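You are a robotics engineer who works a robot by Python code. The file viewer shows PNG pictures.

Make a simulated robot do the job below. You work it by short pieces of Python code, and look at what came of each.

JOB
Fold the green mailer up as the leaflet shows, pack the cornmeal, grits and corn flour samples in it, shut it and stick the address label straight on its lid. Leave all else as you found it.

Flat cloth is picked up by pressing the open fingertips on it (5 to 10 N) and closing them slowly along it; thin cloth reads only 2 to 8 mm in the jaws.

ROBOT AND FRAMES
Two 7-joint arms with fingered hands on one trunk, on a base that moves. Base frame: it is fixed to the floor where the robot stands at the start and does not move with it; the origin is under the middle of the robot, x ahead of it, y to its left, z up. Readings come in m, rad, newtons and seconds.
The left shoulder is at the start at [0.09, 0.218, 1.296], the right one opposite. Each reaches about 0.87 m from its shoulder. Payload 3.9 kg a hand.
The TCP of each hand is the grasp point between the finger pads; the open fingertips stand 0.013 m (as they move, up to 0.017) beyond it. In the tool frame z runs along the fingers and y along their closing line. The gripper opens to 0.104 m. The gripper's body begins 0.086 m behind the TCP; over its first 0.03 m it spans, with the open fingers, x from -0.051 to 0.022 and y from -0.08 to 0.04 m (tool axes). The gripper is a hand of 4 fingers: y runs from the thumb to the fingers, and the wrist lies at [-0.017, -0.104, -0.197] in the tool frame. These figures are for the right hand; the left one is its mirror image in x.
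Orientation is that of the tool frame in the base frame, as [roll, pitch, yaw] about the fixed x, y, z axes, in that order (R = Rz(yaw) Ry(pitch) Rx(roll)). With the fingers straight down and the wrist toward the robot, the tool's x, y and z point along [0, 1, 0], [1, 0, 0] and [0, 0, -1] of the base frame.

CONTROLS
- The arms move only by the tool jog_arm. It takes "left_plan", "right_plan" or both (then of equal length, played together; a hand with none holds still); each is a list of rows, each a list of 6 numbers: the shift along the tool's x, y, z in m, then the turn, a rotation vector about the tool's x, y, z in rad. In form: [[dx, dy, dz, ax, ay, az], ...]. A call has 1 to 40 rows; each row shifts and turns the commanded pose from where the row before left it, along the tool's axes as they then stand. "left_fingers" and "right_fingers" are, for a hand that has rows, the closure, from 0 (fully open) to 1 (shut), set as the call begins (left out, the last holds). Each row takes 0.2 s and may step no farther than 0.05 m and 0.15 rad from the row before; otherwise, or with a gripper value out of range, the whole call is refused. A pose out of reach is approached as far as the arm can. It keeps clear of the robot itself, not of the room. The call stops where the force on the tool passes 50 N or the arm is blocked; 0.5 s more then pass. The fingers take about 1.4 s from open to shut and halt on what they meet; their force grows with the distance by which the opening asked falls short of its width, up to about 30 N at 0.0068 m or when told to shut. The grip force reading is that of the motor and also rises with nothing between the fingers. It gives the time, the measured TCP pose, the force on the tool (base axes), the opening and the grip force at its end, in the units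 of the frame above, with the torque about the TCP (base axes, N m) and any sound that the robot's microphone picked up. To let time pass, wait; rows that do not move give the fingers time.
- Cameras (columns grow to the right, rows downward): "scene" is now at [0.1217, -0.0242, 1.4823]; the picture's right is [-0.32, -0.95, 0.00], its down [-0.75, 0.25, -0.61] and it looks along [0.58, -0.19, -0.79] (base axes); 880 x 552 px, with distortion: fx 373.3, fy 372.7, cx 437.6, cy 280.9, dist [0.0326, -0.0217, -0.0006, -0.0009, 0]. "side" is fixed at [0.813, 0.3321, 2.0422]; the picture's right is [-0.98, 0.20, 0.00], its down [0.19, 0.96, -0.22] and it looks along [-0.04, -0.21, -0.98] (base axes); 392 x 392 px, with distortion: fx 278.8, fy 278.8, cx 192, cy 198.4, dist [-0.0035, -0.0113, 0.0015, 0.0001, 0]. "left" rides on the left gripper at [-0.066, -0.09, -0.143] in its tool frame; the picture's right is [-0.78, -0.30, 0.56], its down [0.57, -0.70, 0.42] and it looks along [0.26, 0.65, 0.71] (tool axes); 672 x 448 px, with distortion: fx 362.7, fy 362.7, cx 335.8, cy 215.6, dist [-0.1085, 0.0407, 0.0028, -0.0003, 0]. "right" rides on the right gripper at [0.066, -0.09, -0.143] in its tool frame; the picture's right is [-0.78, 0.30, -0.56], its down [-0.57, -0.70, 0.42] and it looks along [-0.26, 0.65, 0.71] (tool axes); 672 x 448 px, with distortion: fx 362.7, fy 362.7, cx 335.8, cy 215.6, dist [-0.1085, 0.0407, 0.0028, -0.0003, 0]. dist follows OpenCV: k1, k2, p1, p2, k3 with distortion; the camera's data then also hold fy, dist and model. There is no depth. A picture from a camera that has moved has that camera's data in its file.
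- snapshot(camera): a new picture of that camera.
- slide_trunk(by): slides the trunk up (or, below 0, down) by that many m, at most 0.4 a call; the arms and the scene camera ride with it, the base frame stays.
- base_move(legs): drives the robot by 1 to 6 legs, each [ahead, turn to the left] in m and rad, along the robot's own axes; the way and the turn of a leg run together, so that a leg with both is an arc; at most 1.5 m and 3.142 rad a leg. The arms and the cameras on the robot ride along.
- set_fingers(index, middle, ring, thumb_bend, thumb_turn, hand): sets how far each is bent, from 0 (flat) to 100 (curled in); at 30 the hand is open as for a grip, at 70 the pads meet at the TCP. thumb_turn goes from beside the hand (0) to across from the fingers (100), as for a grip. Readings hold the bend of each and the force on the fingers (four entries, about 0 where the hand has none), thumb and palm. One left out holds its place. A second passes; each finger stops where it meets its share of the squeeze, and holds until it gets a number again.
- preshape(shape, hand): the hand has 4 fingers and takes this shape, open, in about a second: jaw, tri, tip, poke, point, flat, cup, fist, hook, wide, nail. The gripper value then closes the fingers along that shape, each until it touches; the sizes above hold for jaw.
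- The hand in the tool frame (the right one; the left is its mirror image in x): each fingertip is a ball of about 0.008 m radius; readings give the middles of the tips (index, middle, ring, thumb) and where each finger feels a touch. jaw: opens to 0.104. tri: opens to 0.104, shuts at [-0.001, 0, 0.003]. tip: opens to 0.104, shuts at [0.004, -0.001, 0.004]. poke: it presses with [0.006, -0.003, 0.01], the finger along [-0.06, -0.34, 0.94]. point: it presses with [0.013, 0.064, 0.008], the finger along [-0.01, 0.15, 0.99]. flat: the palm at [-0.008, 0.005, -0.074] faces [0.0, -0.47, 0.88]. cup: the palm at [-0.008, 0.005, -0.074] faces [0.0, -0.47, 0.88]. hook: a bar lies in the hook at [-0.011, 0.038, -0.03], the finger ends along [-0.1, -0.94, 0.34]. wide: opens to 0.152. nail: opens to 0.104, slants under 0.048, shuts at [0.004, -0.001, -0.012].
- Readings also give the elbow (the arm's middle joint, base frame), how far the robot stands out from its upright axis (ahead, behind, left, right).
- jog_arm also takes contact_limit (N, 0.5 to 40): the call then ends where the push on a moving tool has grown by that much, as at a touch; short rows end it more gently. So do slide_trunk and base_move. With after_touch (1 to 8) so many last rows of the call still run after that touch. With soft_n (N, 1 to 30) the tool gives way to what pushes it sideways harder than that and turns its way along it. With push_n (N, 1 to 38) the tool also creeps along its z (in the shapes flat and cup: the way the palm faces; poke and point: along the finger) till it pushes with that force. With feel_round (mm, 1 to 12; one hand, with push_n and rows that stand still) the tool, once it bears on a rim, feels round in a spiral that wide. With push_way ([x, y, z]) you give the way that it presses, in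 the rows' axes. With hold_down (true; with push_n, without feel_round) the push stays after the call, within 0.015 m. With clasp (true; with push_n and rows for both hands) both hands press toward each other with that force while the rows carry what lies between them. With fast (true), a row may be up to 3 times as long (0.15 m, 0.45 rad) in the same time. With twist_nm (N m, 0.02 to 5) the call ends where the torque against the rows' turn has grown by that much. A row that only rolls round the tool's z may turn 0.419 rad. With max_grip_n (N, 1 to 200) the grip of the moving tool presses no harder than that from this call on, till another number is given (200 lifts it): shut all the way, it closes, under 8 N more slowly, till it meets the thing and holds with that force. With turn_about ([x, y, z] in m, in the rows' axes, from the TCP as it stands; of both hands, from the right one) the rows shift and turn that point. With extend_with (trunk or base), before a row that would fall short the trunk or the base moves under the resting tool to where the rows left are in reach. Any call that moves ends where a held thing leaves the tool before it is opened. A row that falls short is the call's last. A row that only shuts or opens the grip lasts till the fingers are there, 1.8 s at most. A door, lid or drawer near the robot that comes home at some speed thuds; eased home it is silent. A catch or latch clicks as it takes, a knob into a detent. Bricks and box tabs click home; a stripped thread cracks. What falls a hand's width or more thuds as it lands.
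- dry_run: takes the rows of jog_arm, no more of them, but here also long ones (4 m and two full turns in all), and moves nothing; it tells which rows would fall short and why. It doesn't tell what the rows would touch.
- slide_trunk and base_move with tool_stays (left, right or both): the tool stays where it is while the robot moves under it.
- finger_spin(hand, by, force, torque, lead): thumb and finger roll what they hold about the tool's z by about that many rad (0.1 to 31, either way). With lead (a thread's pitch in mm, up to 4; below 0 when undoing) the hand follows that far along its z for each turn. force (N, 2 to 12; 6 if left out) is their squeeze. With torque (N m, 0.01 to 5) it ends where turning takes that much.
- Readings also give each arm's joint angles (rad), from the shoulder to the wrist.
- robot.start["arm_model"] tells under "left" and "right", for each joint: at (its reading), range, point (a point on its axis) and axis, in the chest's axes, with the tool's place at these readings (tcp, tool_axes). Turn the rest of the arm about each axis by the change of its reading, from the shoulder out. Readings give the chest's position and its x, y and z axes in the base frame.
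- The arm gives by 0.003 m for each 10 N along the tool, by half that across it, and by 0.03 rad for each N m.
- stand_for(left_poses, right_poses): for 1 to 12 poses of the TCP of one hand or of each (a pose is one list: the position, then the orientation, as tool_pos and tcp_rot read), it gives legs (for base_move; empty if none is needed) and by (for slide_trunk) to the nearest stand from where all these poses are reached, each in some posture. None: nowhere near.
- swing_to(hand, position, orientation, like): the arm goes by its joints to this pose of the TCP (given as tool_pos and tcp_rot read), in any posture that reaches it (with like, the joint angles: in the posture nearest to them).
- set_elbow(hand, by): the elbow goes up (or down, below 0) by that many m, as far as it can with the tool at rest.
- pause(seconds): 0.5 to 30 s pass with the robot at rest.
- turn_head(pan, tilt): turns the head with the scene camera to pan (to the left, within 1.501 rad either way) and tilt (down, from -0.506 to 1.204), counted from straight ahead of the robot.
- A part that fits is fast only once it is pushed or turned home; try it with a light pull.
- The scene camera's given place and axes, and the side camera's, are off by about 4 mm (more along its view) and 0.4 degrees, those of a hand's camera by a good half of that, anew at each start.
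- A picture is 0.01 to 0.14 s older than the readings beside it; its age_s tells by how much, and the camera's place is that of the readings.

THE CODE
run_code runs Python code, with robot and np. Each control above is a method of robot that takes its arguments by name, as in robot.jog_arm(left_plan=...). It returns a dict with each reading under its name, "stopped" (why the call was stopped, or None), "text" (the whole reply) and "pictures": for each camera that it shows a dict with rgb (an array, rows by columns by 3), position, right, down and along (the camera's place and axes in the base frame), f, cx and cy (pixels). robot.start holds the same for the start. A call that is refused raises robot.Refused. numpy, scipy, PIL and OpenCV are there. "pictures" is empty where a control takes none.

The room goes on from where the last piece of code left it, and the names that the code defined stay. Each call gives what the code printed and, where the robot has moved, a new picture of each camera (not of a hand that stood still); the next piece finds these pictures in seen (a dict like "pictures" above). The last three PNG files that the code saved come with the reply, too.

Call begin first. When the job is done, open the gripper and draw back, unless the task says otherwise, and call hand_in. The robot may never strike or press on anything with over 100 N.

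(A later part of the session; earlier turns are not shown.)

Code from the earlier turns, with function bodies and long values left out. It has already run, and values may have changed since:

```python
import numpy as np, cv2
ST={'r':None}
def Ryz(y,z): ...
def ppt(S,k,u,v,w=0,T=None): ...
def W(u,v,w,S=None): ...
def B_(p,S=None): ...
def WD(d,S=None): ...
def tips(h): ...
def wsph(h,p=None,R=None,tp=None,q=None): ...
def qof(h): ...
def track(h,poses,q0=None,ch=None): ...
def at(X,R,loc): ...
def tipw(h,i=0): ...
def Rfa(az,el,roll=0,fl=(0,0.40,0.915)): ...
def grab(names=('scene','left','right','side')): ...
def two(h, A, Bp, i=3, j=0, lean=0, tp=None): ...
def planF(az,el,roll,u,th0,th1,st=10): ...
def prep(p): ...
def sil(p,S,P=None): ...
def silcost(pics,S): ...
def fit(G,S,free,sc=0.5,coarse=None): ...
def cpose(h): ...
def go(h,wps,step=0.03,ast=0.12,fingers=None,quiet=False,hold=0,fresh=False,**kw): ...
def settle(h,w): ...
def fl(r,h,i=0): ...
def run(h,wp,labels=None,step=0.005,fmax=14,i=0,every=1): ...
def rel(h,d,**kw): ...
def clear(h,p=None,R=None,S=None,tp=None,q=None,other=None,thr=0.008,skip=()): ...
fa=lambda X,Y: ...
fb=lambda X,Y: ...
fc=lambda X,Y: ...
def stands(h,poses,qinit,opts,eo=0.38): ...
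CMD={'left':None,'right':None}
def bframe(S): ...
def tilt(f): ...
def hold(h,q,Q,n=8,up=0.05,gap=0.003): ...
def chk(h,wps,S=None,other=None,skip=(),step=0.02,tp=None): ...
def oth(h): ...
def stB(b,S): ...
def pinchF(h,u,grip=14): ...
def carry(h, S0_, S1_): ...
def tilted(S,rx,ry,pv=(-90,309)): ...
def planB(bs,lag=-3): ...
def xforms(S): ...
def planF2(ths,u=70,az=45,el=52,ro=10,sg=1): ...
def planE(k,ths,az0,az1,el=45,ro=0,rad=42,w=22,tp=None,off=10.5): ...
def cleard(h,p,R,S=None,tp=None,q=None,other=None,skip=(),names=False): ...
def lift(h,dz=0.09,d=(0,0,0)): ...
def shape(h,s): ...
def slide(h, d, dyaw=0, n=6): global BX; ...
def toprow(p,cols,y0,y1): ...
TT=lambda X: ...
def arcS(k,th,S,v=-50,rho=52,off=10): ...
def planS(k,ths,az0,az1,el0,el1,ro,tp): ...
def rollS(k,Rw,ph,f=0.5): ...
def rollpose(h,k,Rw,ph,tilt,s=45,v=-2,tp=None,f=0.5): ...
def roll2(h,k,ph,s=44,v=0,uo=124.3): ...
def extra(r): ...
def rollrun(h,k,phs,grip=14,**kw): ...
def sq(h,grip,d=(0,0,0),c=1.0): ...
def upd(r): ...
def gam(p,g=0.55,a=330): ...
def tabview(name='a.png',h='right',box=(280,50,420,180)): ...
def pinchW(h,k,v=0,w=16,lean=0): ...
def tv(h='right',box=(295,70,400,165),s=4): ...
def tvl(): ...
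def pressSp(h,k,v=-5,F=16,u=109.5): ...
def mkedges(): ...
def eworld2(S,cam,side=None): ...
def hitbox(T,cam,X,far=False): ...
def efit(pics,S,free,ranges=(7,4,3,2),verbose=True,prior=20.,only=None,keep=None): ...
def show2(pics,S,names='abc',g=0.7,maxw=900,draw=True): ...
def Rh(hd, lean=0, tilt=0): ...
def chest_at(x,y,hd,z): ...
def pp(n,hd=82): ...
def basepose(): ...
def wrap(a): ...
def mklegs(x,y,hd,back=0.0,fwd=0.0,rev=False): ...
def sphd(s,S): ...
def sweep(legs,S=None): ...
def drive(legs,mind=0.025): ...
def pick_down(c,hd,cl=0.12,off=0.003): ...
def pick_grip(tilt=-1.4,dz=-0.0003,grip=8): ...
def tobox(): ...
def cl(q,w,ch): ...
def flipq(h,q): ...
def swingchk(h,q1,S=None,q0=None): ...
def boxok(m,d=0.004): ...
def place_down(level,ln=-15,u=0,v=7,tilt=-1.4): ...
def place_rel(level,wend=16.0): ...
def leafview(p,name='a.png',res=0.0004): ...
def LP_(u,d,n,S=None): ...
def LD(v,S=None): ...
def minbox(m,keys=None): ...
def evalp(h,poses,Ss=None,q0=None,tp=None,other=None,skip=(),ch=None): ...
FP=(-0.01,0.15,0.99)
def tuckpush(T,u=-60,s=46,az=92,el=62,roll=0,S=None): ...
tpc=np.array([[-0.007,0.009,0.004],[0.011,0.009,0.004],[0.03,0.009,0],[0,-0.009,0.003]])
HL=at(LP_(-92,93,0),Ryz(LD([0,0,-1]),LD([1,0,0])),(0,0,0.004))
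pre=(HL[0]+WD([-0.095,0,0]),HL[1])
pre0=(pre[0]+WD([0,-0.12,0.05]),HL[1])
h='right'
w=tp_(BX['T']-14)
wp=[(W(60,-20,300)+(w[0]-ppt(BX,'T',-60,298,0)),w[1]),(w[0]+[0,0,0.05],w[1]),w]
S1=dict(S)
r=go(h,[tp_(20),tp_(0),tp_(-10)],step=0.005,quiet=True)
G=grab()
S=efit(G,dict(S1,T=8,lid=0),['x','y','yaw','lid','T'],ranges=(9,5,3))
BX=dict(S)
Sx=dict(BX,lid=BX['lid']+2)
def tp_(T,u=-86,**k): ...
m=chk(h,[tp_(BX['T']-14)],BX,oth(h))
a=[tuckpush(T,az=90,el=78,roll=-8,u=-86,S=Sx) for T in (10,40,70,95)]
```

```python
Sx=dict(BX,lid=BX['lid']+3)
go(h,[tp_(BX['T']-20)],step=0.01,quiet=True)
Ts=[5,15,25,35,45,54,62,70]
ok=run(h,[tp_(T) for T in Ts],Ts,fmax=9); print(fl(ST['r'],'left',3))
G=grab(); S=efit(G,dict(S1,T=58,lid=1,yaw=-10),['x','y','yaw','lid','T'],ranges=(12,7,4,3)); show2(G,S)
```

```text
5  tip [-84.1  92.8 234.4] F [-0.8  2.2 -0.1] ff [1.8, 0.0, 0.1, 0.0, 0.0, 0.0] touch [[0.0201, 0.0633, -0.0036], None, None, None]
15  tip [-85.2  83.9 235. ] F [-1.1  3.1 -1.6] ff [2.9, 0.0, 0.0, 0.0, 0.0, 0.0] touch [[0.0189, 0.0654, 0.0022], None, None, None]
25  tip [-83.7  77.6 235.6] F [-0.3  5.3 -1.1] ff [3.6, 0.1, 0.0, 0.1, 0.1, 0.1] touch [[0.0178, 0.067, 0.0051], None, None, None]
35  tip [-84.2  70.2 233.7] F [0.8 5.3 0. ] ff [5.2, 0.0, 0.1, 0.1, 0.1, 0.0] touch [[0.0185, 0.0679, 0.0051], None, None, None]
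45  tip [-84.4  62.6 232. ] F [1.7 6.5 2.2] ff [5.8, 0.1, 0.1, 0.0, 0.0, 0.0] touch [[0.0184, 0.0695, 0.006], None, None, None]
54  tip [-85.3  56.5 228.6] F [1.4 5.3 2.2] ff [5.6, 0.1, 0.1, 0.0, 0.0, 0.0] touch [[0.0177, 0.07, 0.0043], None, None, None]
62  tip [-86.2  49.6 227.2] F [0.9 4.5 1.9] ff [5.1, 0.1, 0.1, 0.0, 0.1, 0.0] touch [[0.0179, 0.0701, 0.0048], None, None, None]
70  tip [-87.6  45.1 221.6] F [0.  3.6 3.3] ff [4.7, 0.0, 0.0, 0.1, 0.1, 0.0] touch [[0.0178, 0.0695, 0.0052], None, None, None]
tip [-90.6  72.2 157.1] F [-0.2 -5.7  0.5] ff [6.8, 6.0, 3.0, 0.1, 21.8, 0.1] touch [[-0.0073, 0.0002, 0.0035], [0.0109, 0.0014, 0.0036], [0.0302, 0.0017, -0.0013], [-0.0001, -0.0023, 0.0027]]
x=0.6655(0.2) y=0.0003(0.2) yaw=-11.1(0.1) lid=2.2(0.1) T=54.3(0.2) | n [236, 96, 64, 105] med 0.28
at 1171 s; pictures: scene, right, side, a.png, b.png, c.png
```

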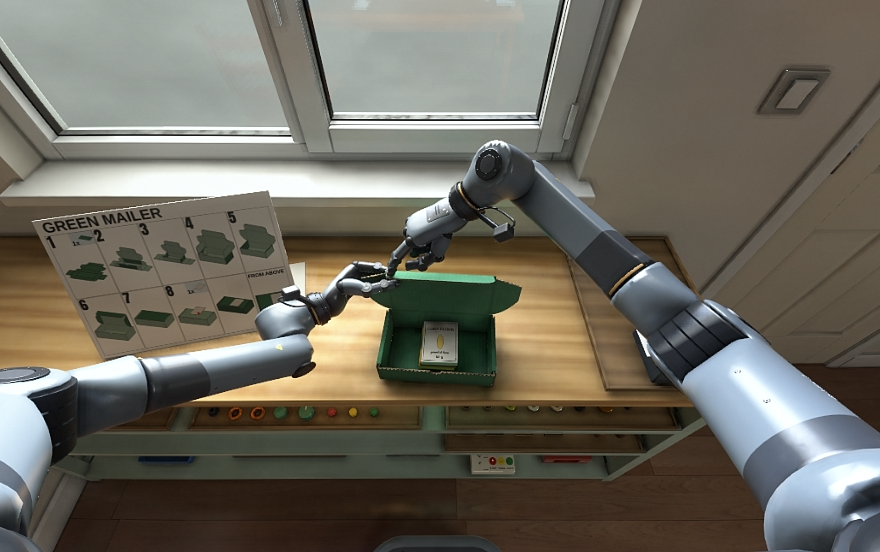

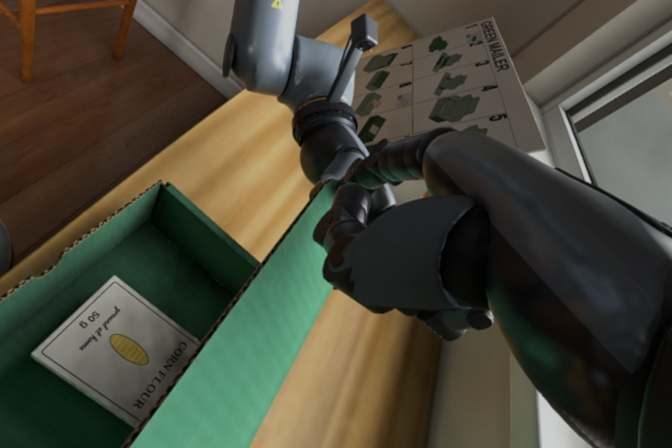

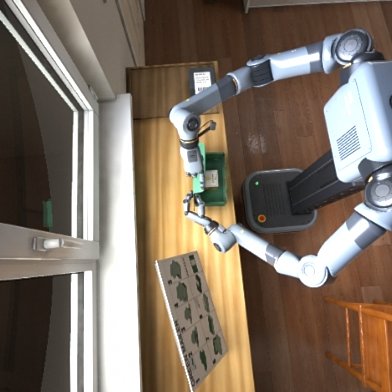

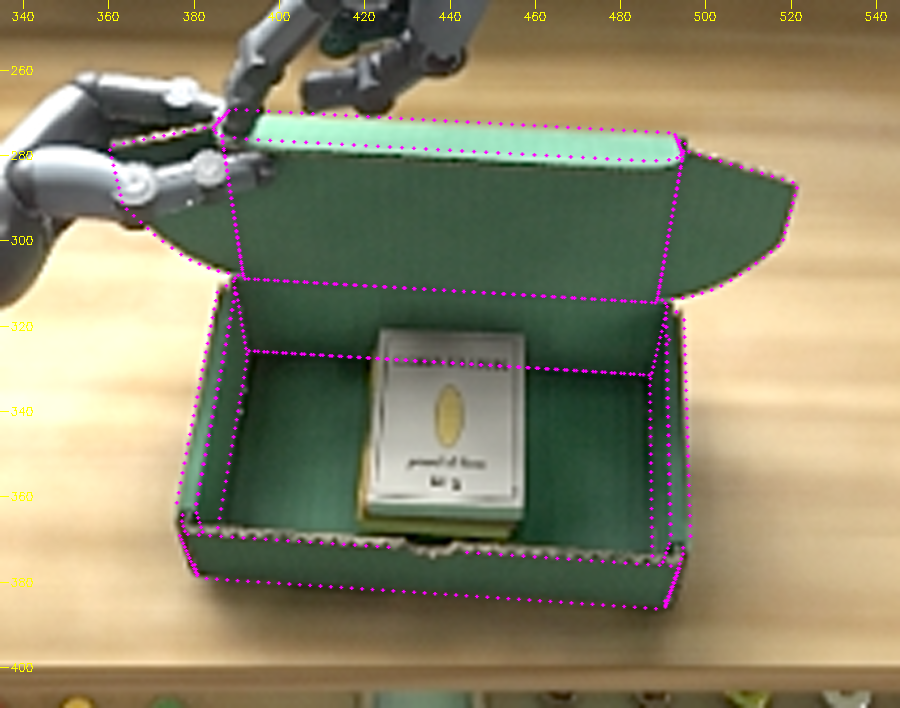

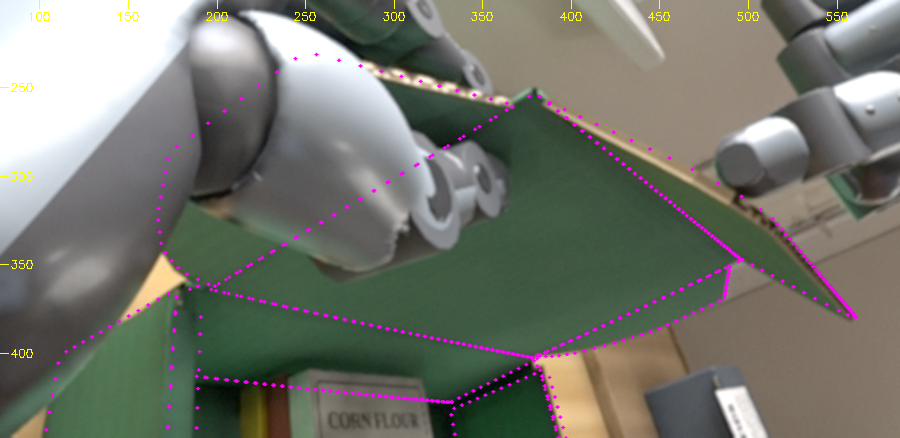

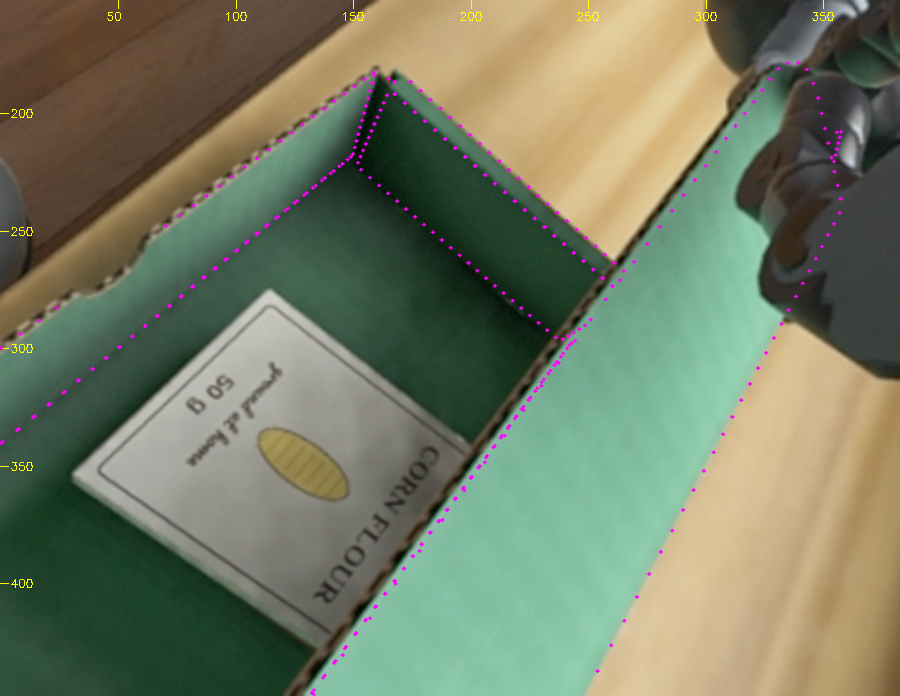

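```python
def Ttip(X,S,off=8.8):
    R,t=xforms(S)['lid']; L=(X-t)@R*1e3; d=L[1]-252; n=L[2]; r=np.hypot(d,n); return np.degrees(np.arctan2(n,d)+np.arcsin(off/r)),r
print(Ttip(tipw(h,0),S))
Sa=dict(S)
for T in [78,85,91,96,100,104]:
    r=go(h,[tp_(T,s=45)],step=0.004,quiet=True,hold=2); a,rr=Ttip(tipw(h,0),Sa); print(T,round(a,1),round(rr,1),fl(r,h,0).split('touch')[0],B_(tipw('left',3)).round(1))
    if a>87: break
G=grab(); S=efit(G,dict(Sa,T=a),['x','y','yaw','lid','T'],ranges=(7,4,3)); show2(G,S); print(Ttip(tipw(h,0),S))
```

```text
(np.float64(58.1378540620415), np.float64(49.300716251705346))
78 64.5 48.9 tip [-86.2  41.9 217.3] F [-0.7  3.8  3.3] ff [4.4, 0.1, 0.0, 0.0, 0.1, 0.0]  [-90.5  72.5 157.1]
85 73.4 45.9 tip [-85.7  40.6 210. ] F [-0.   3.1  3.7] ff [4.3, 0.1, 0.0, 0.1, 0.0, 0.0]  [-91.8  70.9 158.7]
91 79.3 45.5 tip [-85.3  38.8 205.7] F [-0.8  2.6  3.9] ff [4.2, 0.0, 0.0, 0.0, 0.0, 0.0]  [-91.7  72.  159.2]
96 85.6 46.0 tip [-85.2  36.6 201.1] F [-0.8  2.1  4.3] ff [4.0, 0.0, 0.0, 0.0, 0.0, 0.1]  [-91.7  72.  159.2]
100 88.9 45.3 tip [-86.5  36.6 198.5] F [-1.   1.2  4.4] ff [3.9, 0.1, 0.0, 0.0, 0.0, 0.0]  [-91.7  72.4 159.2]
x=0.6651(0.2) y=0.0001(0.2) yaw=-11.2(0.1) lid=1.1(0.2) T=91.8(0.5) | n [227, 79, 71, 106] med 0.46
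(np.float64(90.00087463955389), np.float64(47.49525965363756))
at 1176 s; pictures: scene, right, side, a.png, b.png, c.png
```

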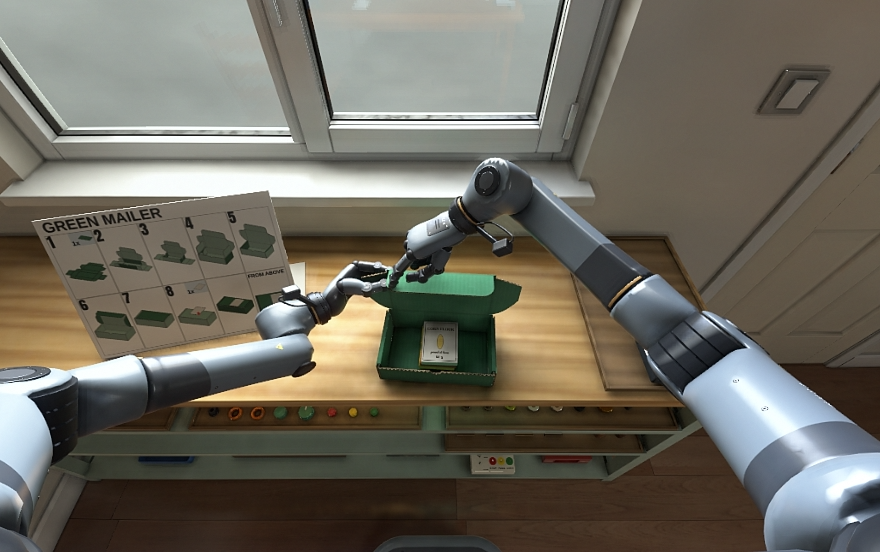

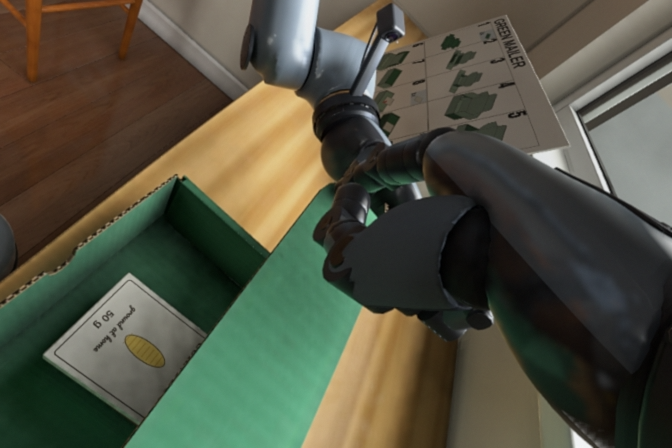

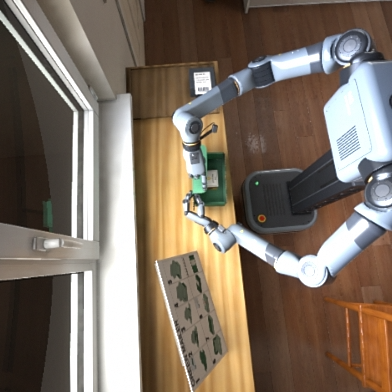

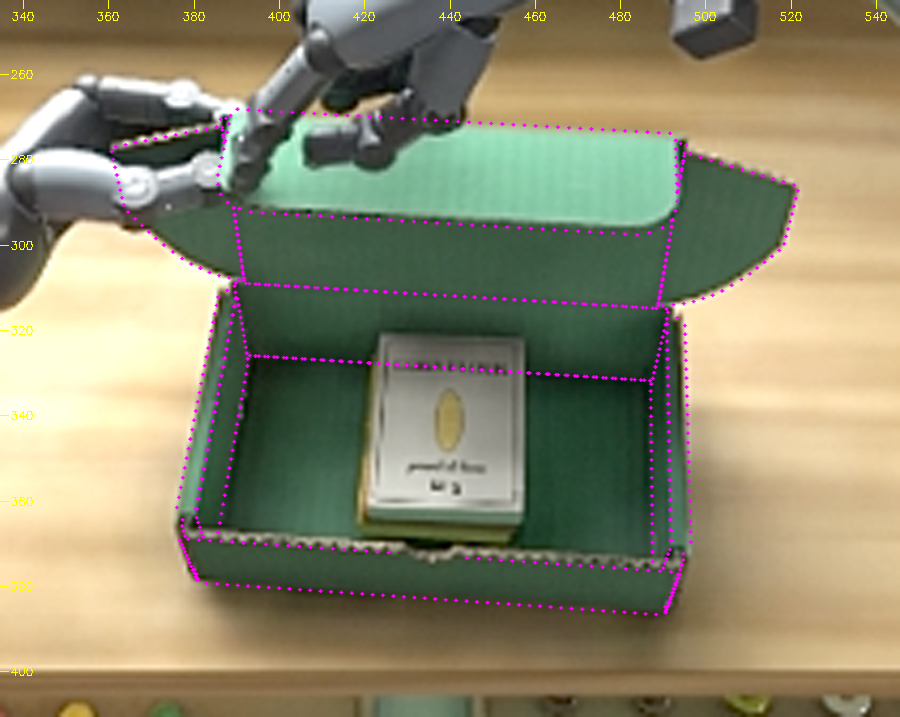

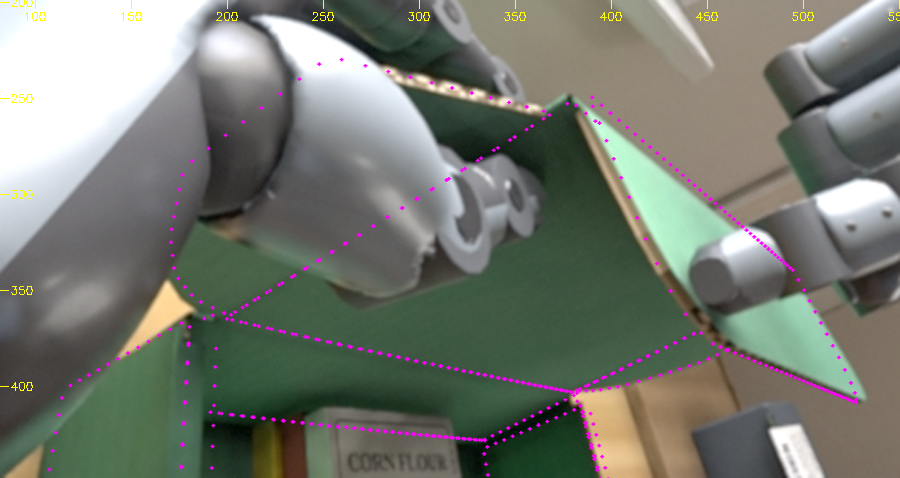

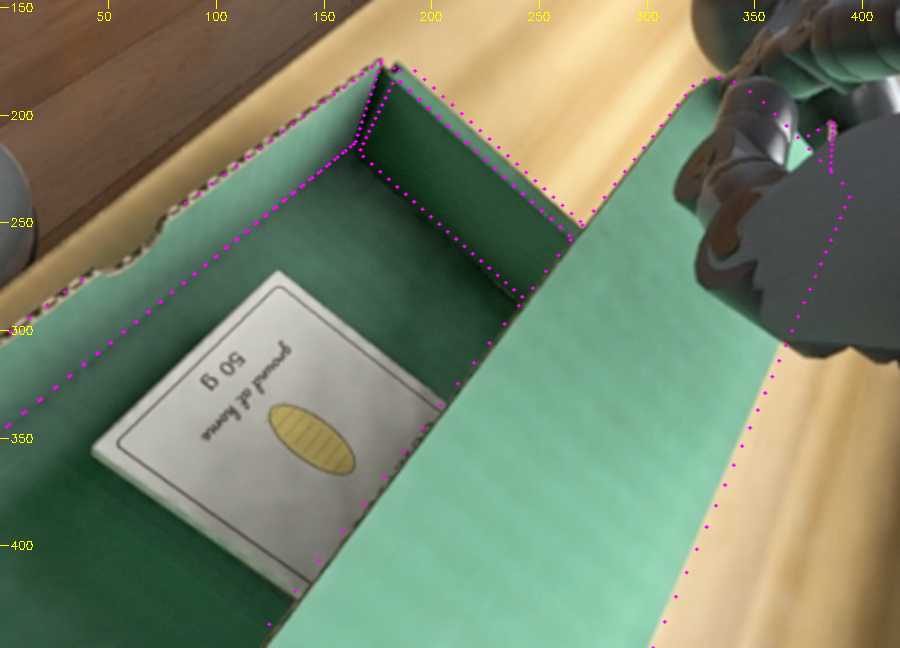

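```python
Sa=dict(S)
for T in [95,90,84,78,72,66,60,54,48]:
    r=go(h,[tp_(T,s=45)],step=0.004,quiet=True,hold=3); a,rr=Ttip(tipw(h,0),Sa); print(T,round(a,1),round(rr,1),r['right_finger forces'][0],r['right_mean force'])
p,R=cpose(h); wp=[(p+[0,0,0.04],R),(p+[0,0,0.05]+WD([0.2,-0.03,0]),R)]
go(h,wp,quiet=True)
G=grab(); S=efit(G,dict(Sa,T=62,lid=-2),['x','y','yaw','lid','T'],ranges=(9,5,3)); show2(G[:2],S); BX=dict(S)
```

```text
95 84.8 48.1 3.3 [0.73, 0.87, 2.64]
90 82.6 46.0 2.1 [0.53, -0.17, 2.32]
84 76.5 47.6 1.5 [0.1, -0.43, 1.35]
78 72.0 48.1 1.4 [0.16, 0.23, 1.33]
72 67.6 48.5 1.5 [0.03, 0.39, 1.19]
66 63.5 46.4 0.3 [0.24, 0.15, 0.28]
60 56.6 46.8 0.0 [0.07, -0.42, 0.24]
54 50.9 46.1 0.0 [0.12, 0.0, 0.15]
48 44.5 47.6 0.1 [-0.06, -0.09, 0.02]
x=0.6640(0.2) y=-0.0020(0.2) yaw=-10.1(0.1) lid=-2.2(0.1) T=57.9(0.2) | n [277, 96, 141, 175] med 0.42
at 1189 s; pictures: scene, right, side, a.png, b.png
```

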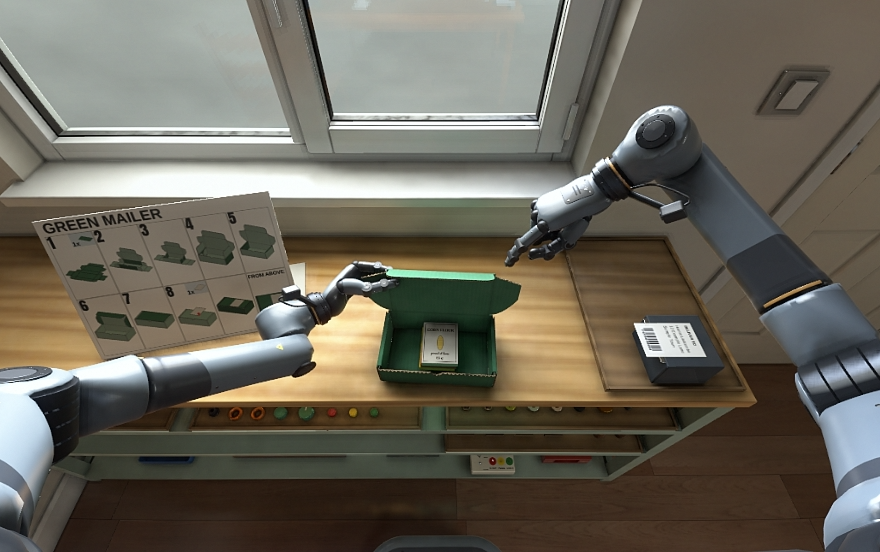

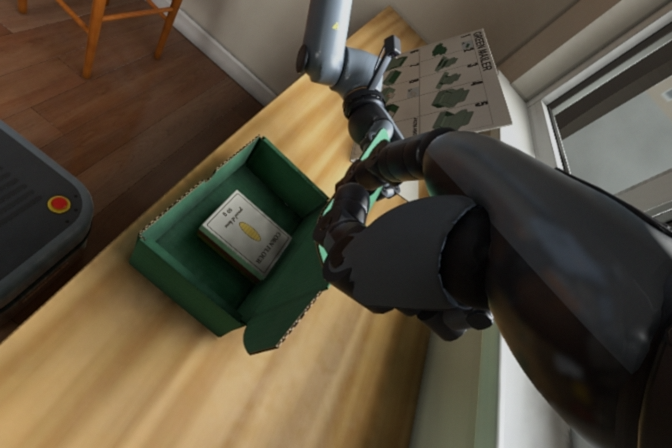

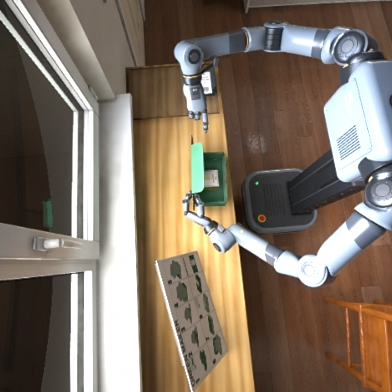

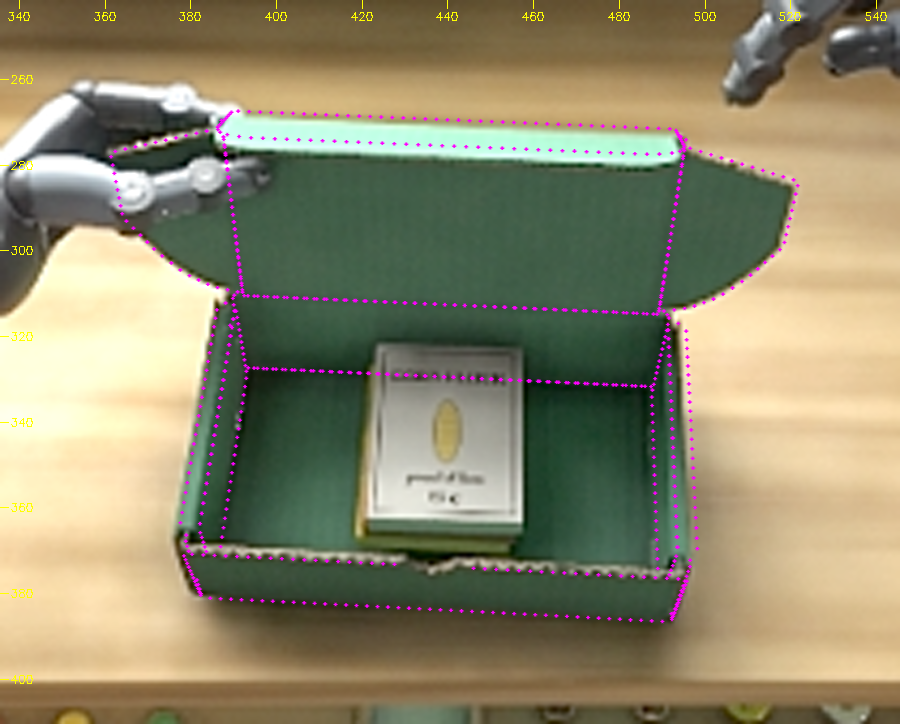

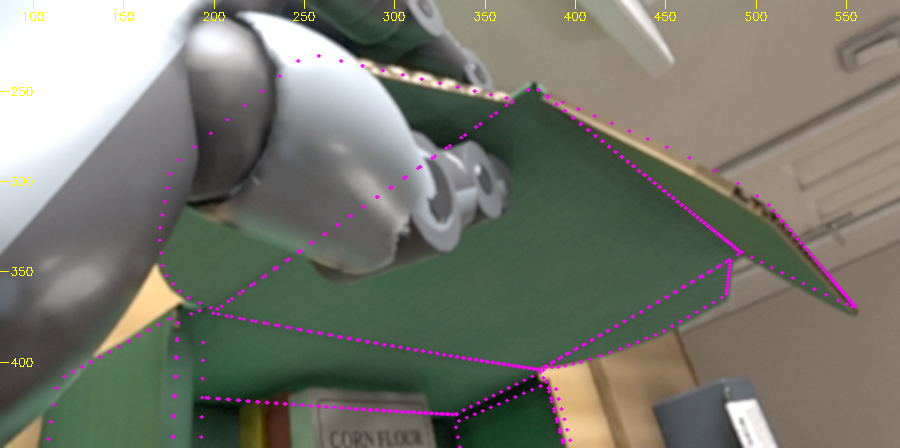

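```python
h='left'; r=go(h,[cpose(h)],fingers=0.85,hold=4,quiet=True); r=go(h,[cpose(h)],fingers=0.55,hold=4,quiet=True)
p,R=cpose(h); wp=[(p+WD([-0.085,0,0]),R),(p+WD([-0.085,-0.13,0.02]),R)]
if chk(h,wp,BX,oth(h))['ok']: go(h,wp,step=0.015,quiet=True)
G=grab(); S=efit(G,dict(BX,T=60),['x','y','yaw','lid','T','WL'],ranges=(6,4,2)); BX=dict(S)
def TD(v,S=None): return xforms(S or BX)['T'][0]@np.array(v,float)
def tuckpinch(h,u,s=24,ang=30,S=None):
    S=S or BX; sg=1 if h=='left' else -1; a=np.radians(ang)
    return at(ppt(S,'T',u,252+s,0),Ryz(TD([0,0,-1],S),TD([sg*np.sin(a),-np.cos(a),0],S)),(0,0,0.004))
def wingpush(h,k,ph,a=44,d=78,az=100,el=45,roll=0,S=None,tp=None):
    S=dict(S or BX); S[k]=ph; su=1 if k=='WR' else -1; tp=tips(h) if tp is None else tp
    return at(ppt(S,k,su*(105+a),128+d,-9.5),Rfa(su*az,el,su*roll,(FP[0]*su,FP[1],FP[2])),tp[0]),S
for ang in (0,25,45):
    HL=tuckpinch('left',84,ang=ang); print('ang',ang); t=evalp('left',[HL],[dict(BX,WR=95)],tp=tpc,skip=('idxT','midT','thT','ringT'))
HL=tuckpinch('left',84,ang=25); t=track('left',[HL]); oL=wsph('left',*HL,tp=tpc,q=t[0][0])
for az,el,ro in [(100,45,0),(105,35,0),(100,55,0),(110,45,0),(100,40,-20),(100,40,20)]:
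    a=[wingpush('right','WR',ph,az=az,el=el,roll=ro) for ph in (0,25,50,75,95)]; print(az,el,ro); evalp('right',[x[0] for x in a],[x[1] for x in a],other=oL,skip=('idxT',))
```

```text
chk left  | every row is in reach
x=0.6631(0.1) y=-0.0020(0.1) yaw=-10.1(0.1) lid=-2.5(0.1) T=58.0(0.2) WL=2.0(0.8) | n [320, 198, 126, 201] med 0.39
ang 0
   T/th3@0:0 | err 0.000 margin 0.14 [-0.11 -0.26 -0.58  1.42 -1.96 -0.51  1.72] [-0.11 -0.26 -0.58  1.42 -1.96 -0.51  1.72]
ang 25
   T/th3@0:0 | err 0.000 margin 0.04 [-0.24 -0.36 -0.53  1.65 -0.11 -0.03 -0.04] [-0.24 -0.36 -0.53  1.65 -0.11 -0.03 -0.04]
ang 45
   lid/ring3@0:7 T/palm@0:-2 | err 0.000 margin 0.54 [ 0.04  0.14 -0.65  1.72  0.79  0.03 -0.19] [ 0.04  0.14 -0.65  1.72  0.79  0.03 -0.19]
100 45 0
   WR/idx3@0:1 | err 0.033 margin 0.02 [ 0.92  0.43 -2.55  0.05  0.95  1.75  0.81] [ 1.15  0.69 -2.35  0.78  0.63  1.45  0.61]
105 35 0
   WR/idx3@0:1 | err 0.075 margin 0.02 [ 0.89  0.4  -2.55  0.05  1.06  1.87  0.77] [ 0.89  0.37 -2.55  0.11  0.98  1.86  0.74]
100 55 0
   WR/idx3@0:0 | err 0.014 margin 0.02 [ 1.15  0.58 -2.55  0.47  0.74  1.53  0.73] [ 1.37  0.75 -2.54  1.05  0.67  1.26  0.57]
110 45 0
   WR/idx3@0:2 | err 0.073 margin 0.02 [ 1.09  0.52 -2.55  0.35  0.8   1.75  0.66] [ 1.12  0.51 -2.55  0.47  0.75  1.69  0.64]
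100 40 -20
   WR/idx3@0:1 | err 0.080 margin 0.02 [ 1.11  0.52 -2.55  0.41  0.84  1.8   0.36] [ 1.08  0.48 -2.55  0.41  0.8   1.75  0.38]
100 40 20
   WR/idx3@0:0 disp/fore@1:20 label/fore@1:16 | err 0.015 margin 0.02 [ 1.06  0.59 -2.55  0.54  1.01  1.58  0.9 ] [ 1.24  0.73 -2.54  1.06  0.95  1.38  0.68]
at 1196 s; pictures: scene, left, side
```

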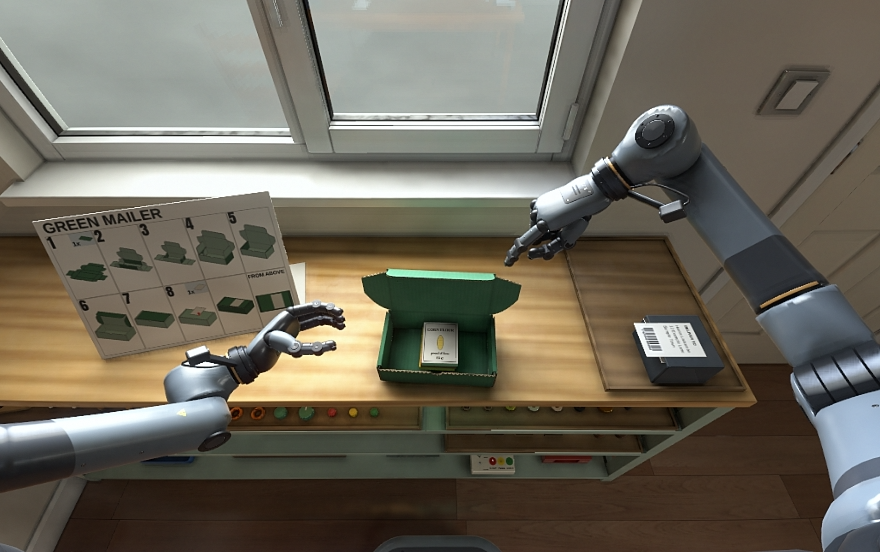

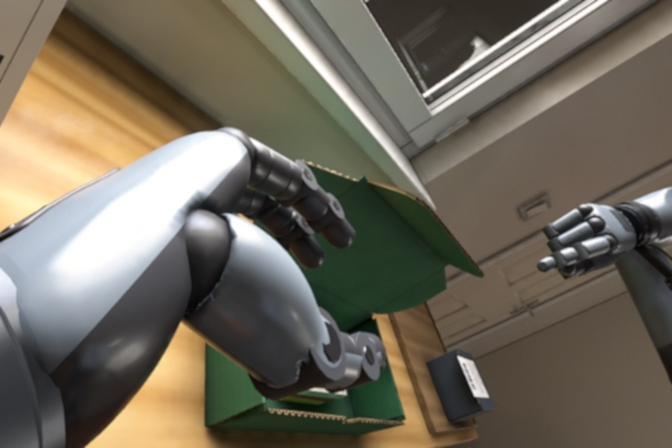

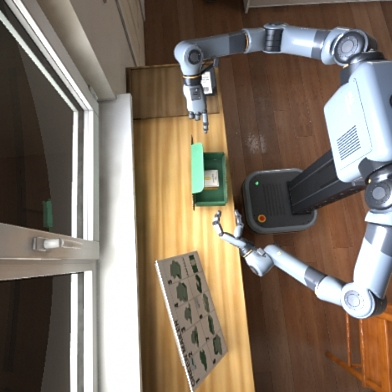

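```python
r=upd(robot.slide_trunk(by=-0.06)); CMD['left']=CMD['right']=None; print(r['chest position'],clear('left',S=BX,q=qof('left')),clear('right',S=BX,q=qof('right')))
for ang,s_,u_ in ((45,32,82),(35,30,82),(55,38,80)):
    HL=tuckpinch('left',u_,s=s_,ang=ang); print('ang',ang); t=evalp('left',[HL],[dict(BX,WR=95)],tp=tpc,skip=('idxT','midT','thT','ringT'))
HL=tuckpinch('left',82,s=32,ang=45); t=track('left',[HL]); oL=wsph('left',*HL,tp=tpc,q=t[0][0])
for az,el,ro in [(95,20,70),(95,30,50),(92,35,35),(95,10,90),(92,45,40)]:
    a=[wingpush('right','WR',ph,az=az,el=el,roll=ro) for ph in (0,25,50,75,95)]; print(az,el,ro); evalp('right',[x[0] for x in a],[x[1] for x in a],other=oL,skip=('idxT',))
```

```text
[0.1596, 0.0638, 1.2685]  
ang 45
   T/th3@0:0 | err 0.000 margin 0.43 [-0.03  0.03 -0.58  1.87  0.53 -0.17 -0.04] [-0.03  0.03 -0.58  1.87  0.53 -0.17 -0.04]
ang 35
   T/th3@0:0 | err 0.000 margin 0.23 [-0.14 -0.17 -0.58  1.85  0.09 -0.2   0.06] [-0.14 -0.17 -0.58  1.85  0.09 -0.2   0.06]
ang 55
   T/palm@0:-3 | err 0.000 margin 0.64 [ 0.14  0.32 -0.68  1.88  0.97 -0.01 -0.08] [ 0.14  0.32 -0.68  1.88  0.97 -0.01 -0.08]
95 20 70
   WR/idx3@0:-1 tray/fore@0:29 disp/fore@0:-2 label/fore@0:-34 | err 0.000 margin 0.55 [ 0.15  0.5  -0.13  1.11 -1.05  1.19  2.39] [-0.04  0.48 -0.15  1.39 -1.11  1.08  2.45]
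95 30 50
   WR/idx3@0:-1 disp/fore@0:-15 label/fore@0:-32 | err 0.000 margin 0.70 [ 0.27  0.52 -0.15  0.96 -1.07  1.3   2.01] [ 0.07  0.51 -0.15  1.28 -1.12  1.19  2.1 ]
92 35 35
   WR/idx3@0:-1 disp/fore@0:-15 label/fore@0:-25 | err 0.000 margin 0.64 [ 0.35  0.53 -0.16  0.87 -1.08  1.36  1.76] [ 0.13  0.52 -0.16  1.22 -1.13  1.25  1.87]
95 10 90
   WR/idx3@0:-1 disp/fore@0:9 label/fore@0:-15 | err 0.000 margin 0.16 [ 0.08  0.51 -0.14  1.22 -1.04  1.11  2.8 ] [-0.1   0.49 -0.17  1.48 -1.09  1.01  2.85]
92 45 40
   WR/idx3@0:-2 disp/fore@0:27 label/fore@0:22 | err 0.000 margin 0.78 [ 0.27  0.62 -0.18  1.1  -1.22  1.23  1.99] [ 0.09  0.62 -0.18  1.4  -1.27  1.12  2.09]
at 1197 s; pictures: scene, right, left, side
```

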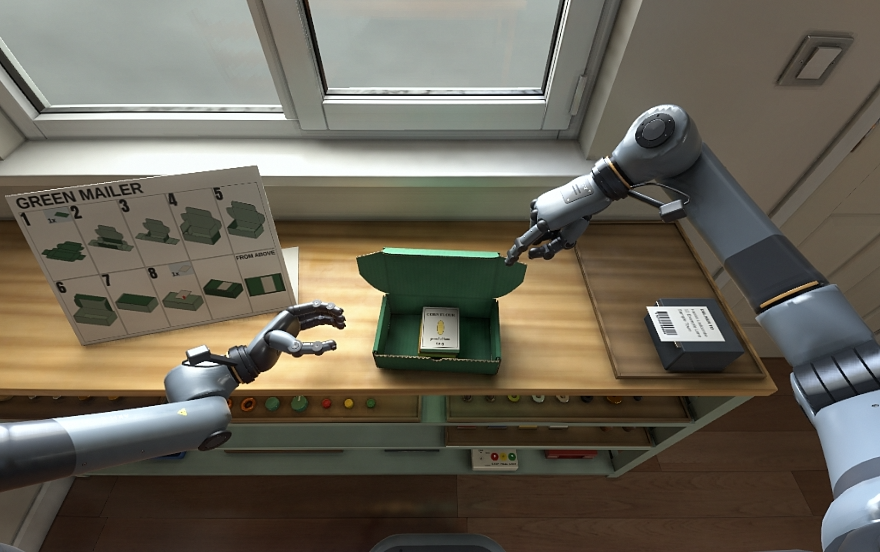

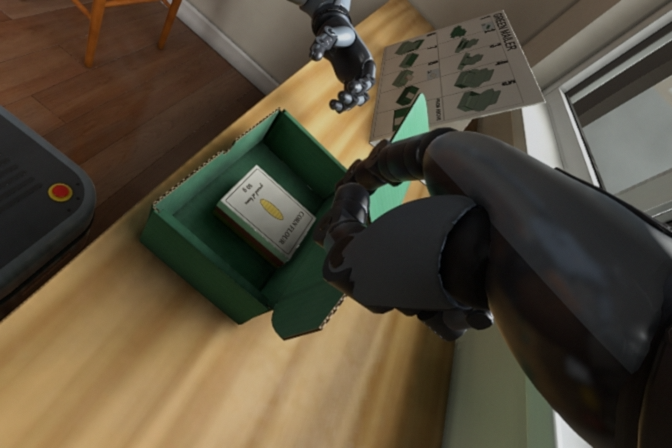

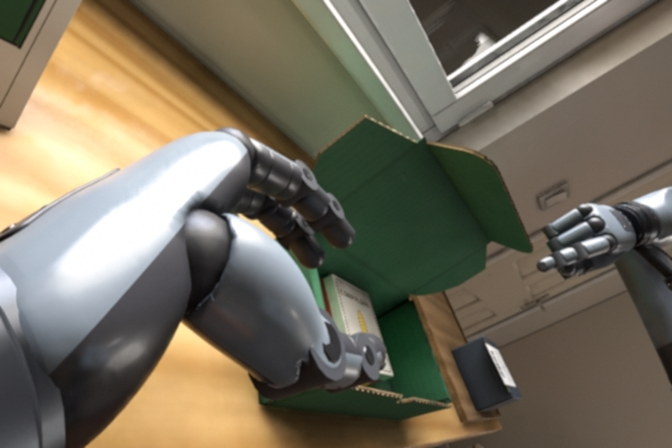

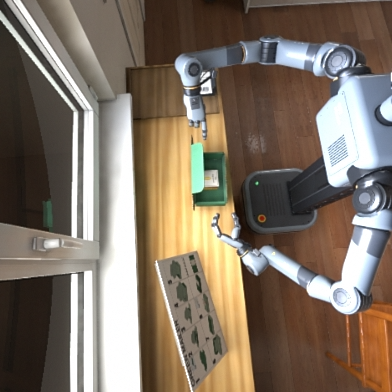

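```python
for az,el,ro in [(100,55,35),(100,60,45),(104,55,45)]:
    a=[wingpush('right','WR',ph,az=az,el=el,roll=ro) for ph in (0,25,50,75,95)]; print(az,el,ro); evalp('right',[x[0] for x in a],[x[1] for x in a],other=oL,skip=('idxT',))
KW=dict(az=104,el=55,roll=45)
w=wingpush('right','WR',-25,**KW)[0]
wp=[(w[0]+WD([0.05,0,0.08]),w[1]),w]
m=chk('right',wp,BX,oth('right'))
if m['ok'] and minbox(m)>0.004:
    go('right',wp,fresh=True,quiet=True,step=0.02); print(qof('right'),clear('right',S=BX,q=qof('right')))
    HL=tuckpinch('left',82,s=31,ang=42); pre=(HL[0]-HL[1][:,2]*0.07,HL[1])
    wp=[(W(-90,-70,230),HL[1]),pre,HL]
    m=chk('left',wp,BX,oth('left')); print(minbox(m))
```

```text
100 55 35
   WR/idx2@0:-1 | err 0.000 margin 0.65 [ 0.44  0.68 -0.26  0.99 -1.3   1.36  1.88] [ 0.26  0.7  -0.25  1.32 -1.34  1.26  2.03]
100 60 45
   WR/idx2@0:-2 | err 0.000 margin 0.70 [ 0.36  0.75 -0.26  1.2  -1.4   1.24  2.16] [ 0.2   0.78 -0.25  1.49 -1.45  1.15  2.31]
104 55 45
   WR/idx2@0:-0 | err 0.000 margin 0.67 [ 0.42  0.7  -0.27  1.05 -1.33  1.33  2.04] [ 0.24  0.72 -0.26  1.37 -1.36  1.24  2.18]
chk right  | every row is in reach
[ 0.487  0.682 -0.312  0.969 -1.307  1.325  2.019] 
chk left  | every row is in reach
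0.008364756476854116
at 1200 s; pictures: scene, right, side
```

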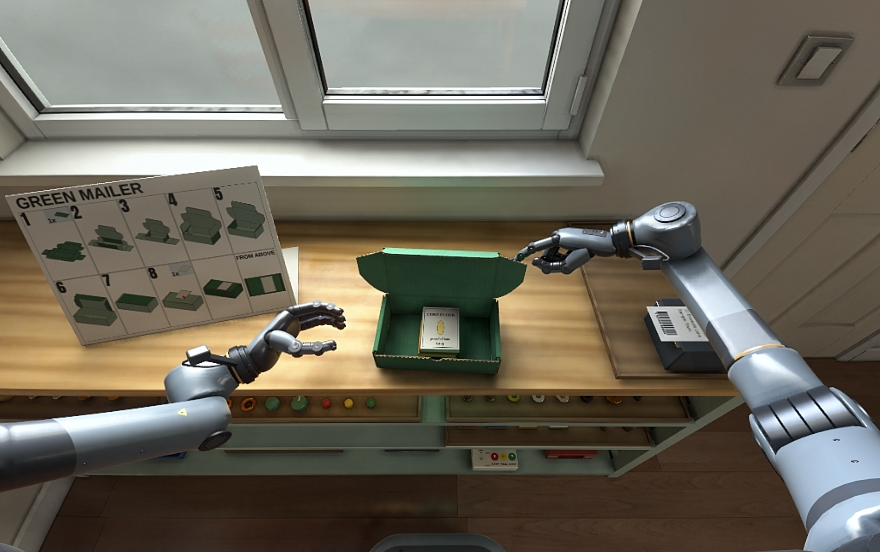

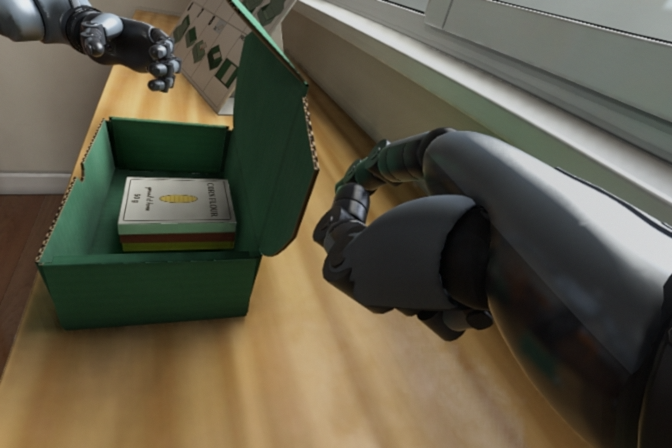

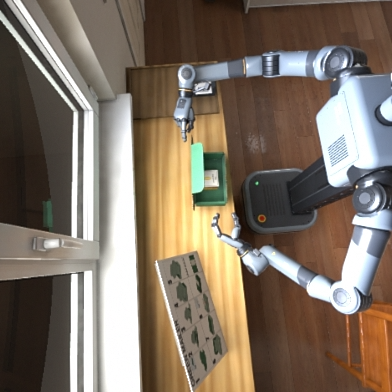

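```python
h='left'
go(h,wp[:2],fresh=True,quiet=True,step=0.02); settle(h,pre)
G=grab(); S=efit(G,BX,['x','y','yaw','lid','T'],ranges=(4,2)); BX=dict(S)
HL=tuckpinch('left',82,s=30,ang=42)
r=go(h,[HL],step=0.008,contact_limit=3,quiet=True); print(r['stopped']); settle(h,HL); print(qof(h))
r=go(h,[cpose(h)],fingers=0.85,max_grip_n=24,hold=4,quiet=True)
r=go(h,[cpose(h)],fingers=1.0,hold=5,quiet=True); print(fl(r,h,3),r['left_finger_gap'])
G=grab(); S=efit(G,BX,['x','y','yaw','lid','T','WR'],ranges=(6,4,2)); BX=dict(S); show2([G[0],G[2]],S)
```

```text
x=0.6629(0.2) y=-0.0020(0.2) yaw=-10.0(0.1) lid=-2.4(0.1) T=59.3(0.3) | n [167, 27, 221, 162] med 0.52
None
[ 0.531  0.679 -0.997  1.974  2.231  0.548 -1.056]
tip [ 80.4  56.  199.8] F [0.1 0.2 0. ] ff [12.1, 6.5, 4.2, 0.0, 22.5, 0.0] touch [[-0.0081, 0.0013, 0.0031], [0.0114, -0.0003, 0.0031], [0.0289, -0.0016, -0.0001], [0.0007, -0.002, 0.003]] 0.0002
x=0.6634(0.1) y=-0.0017(0.2) yaw=-10.2(0.1) lid=-2.3(0.2) T=62.3(1.2) WR=-1.2(0.4) | n [152, 11, 196, 152] med 0.46
at 1213 s; pictures: scene, left, side, a.png, b.png
```

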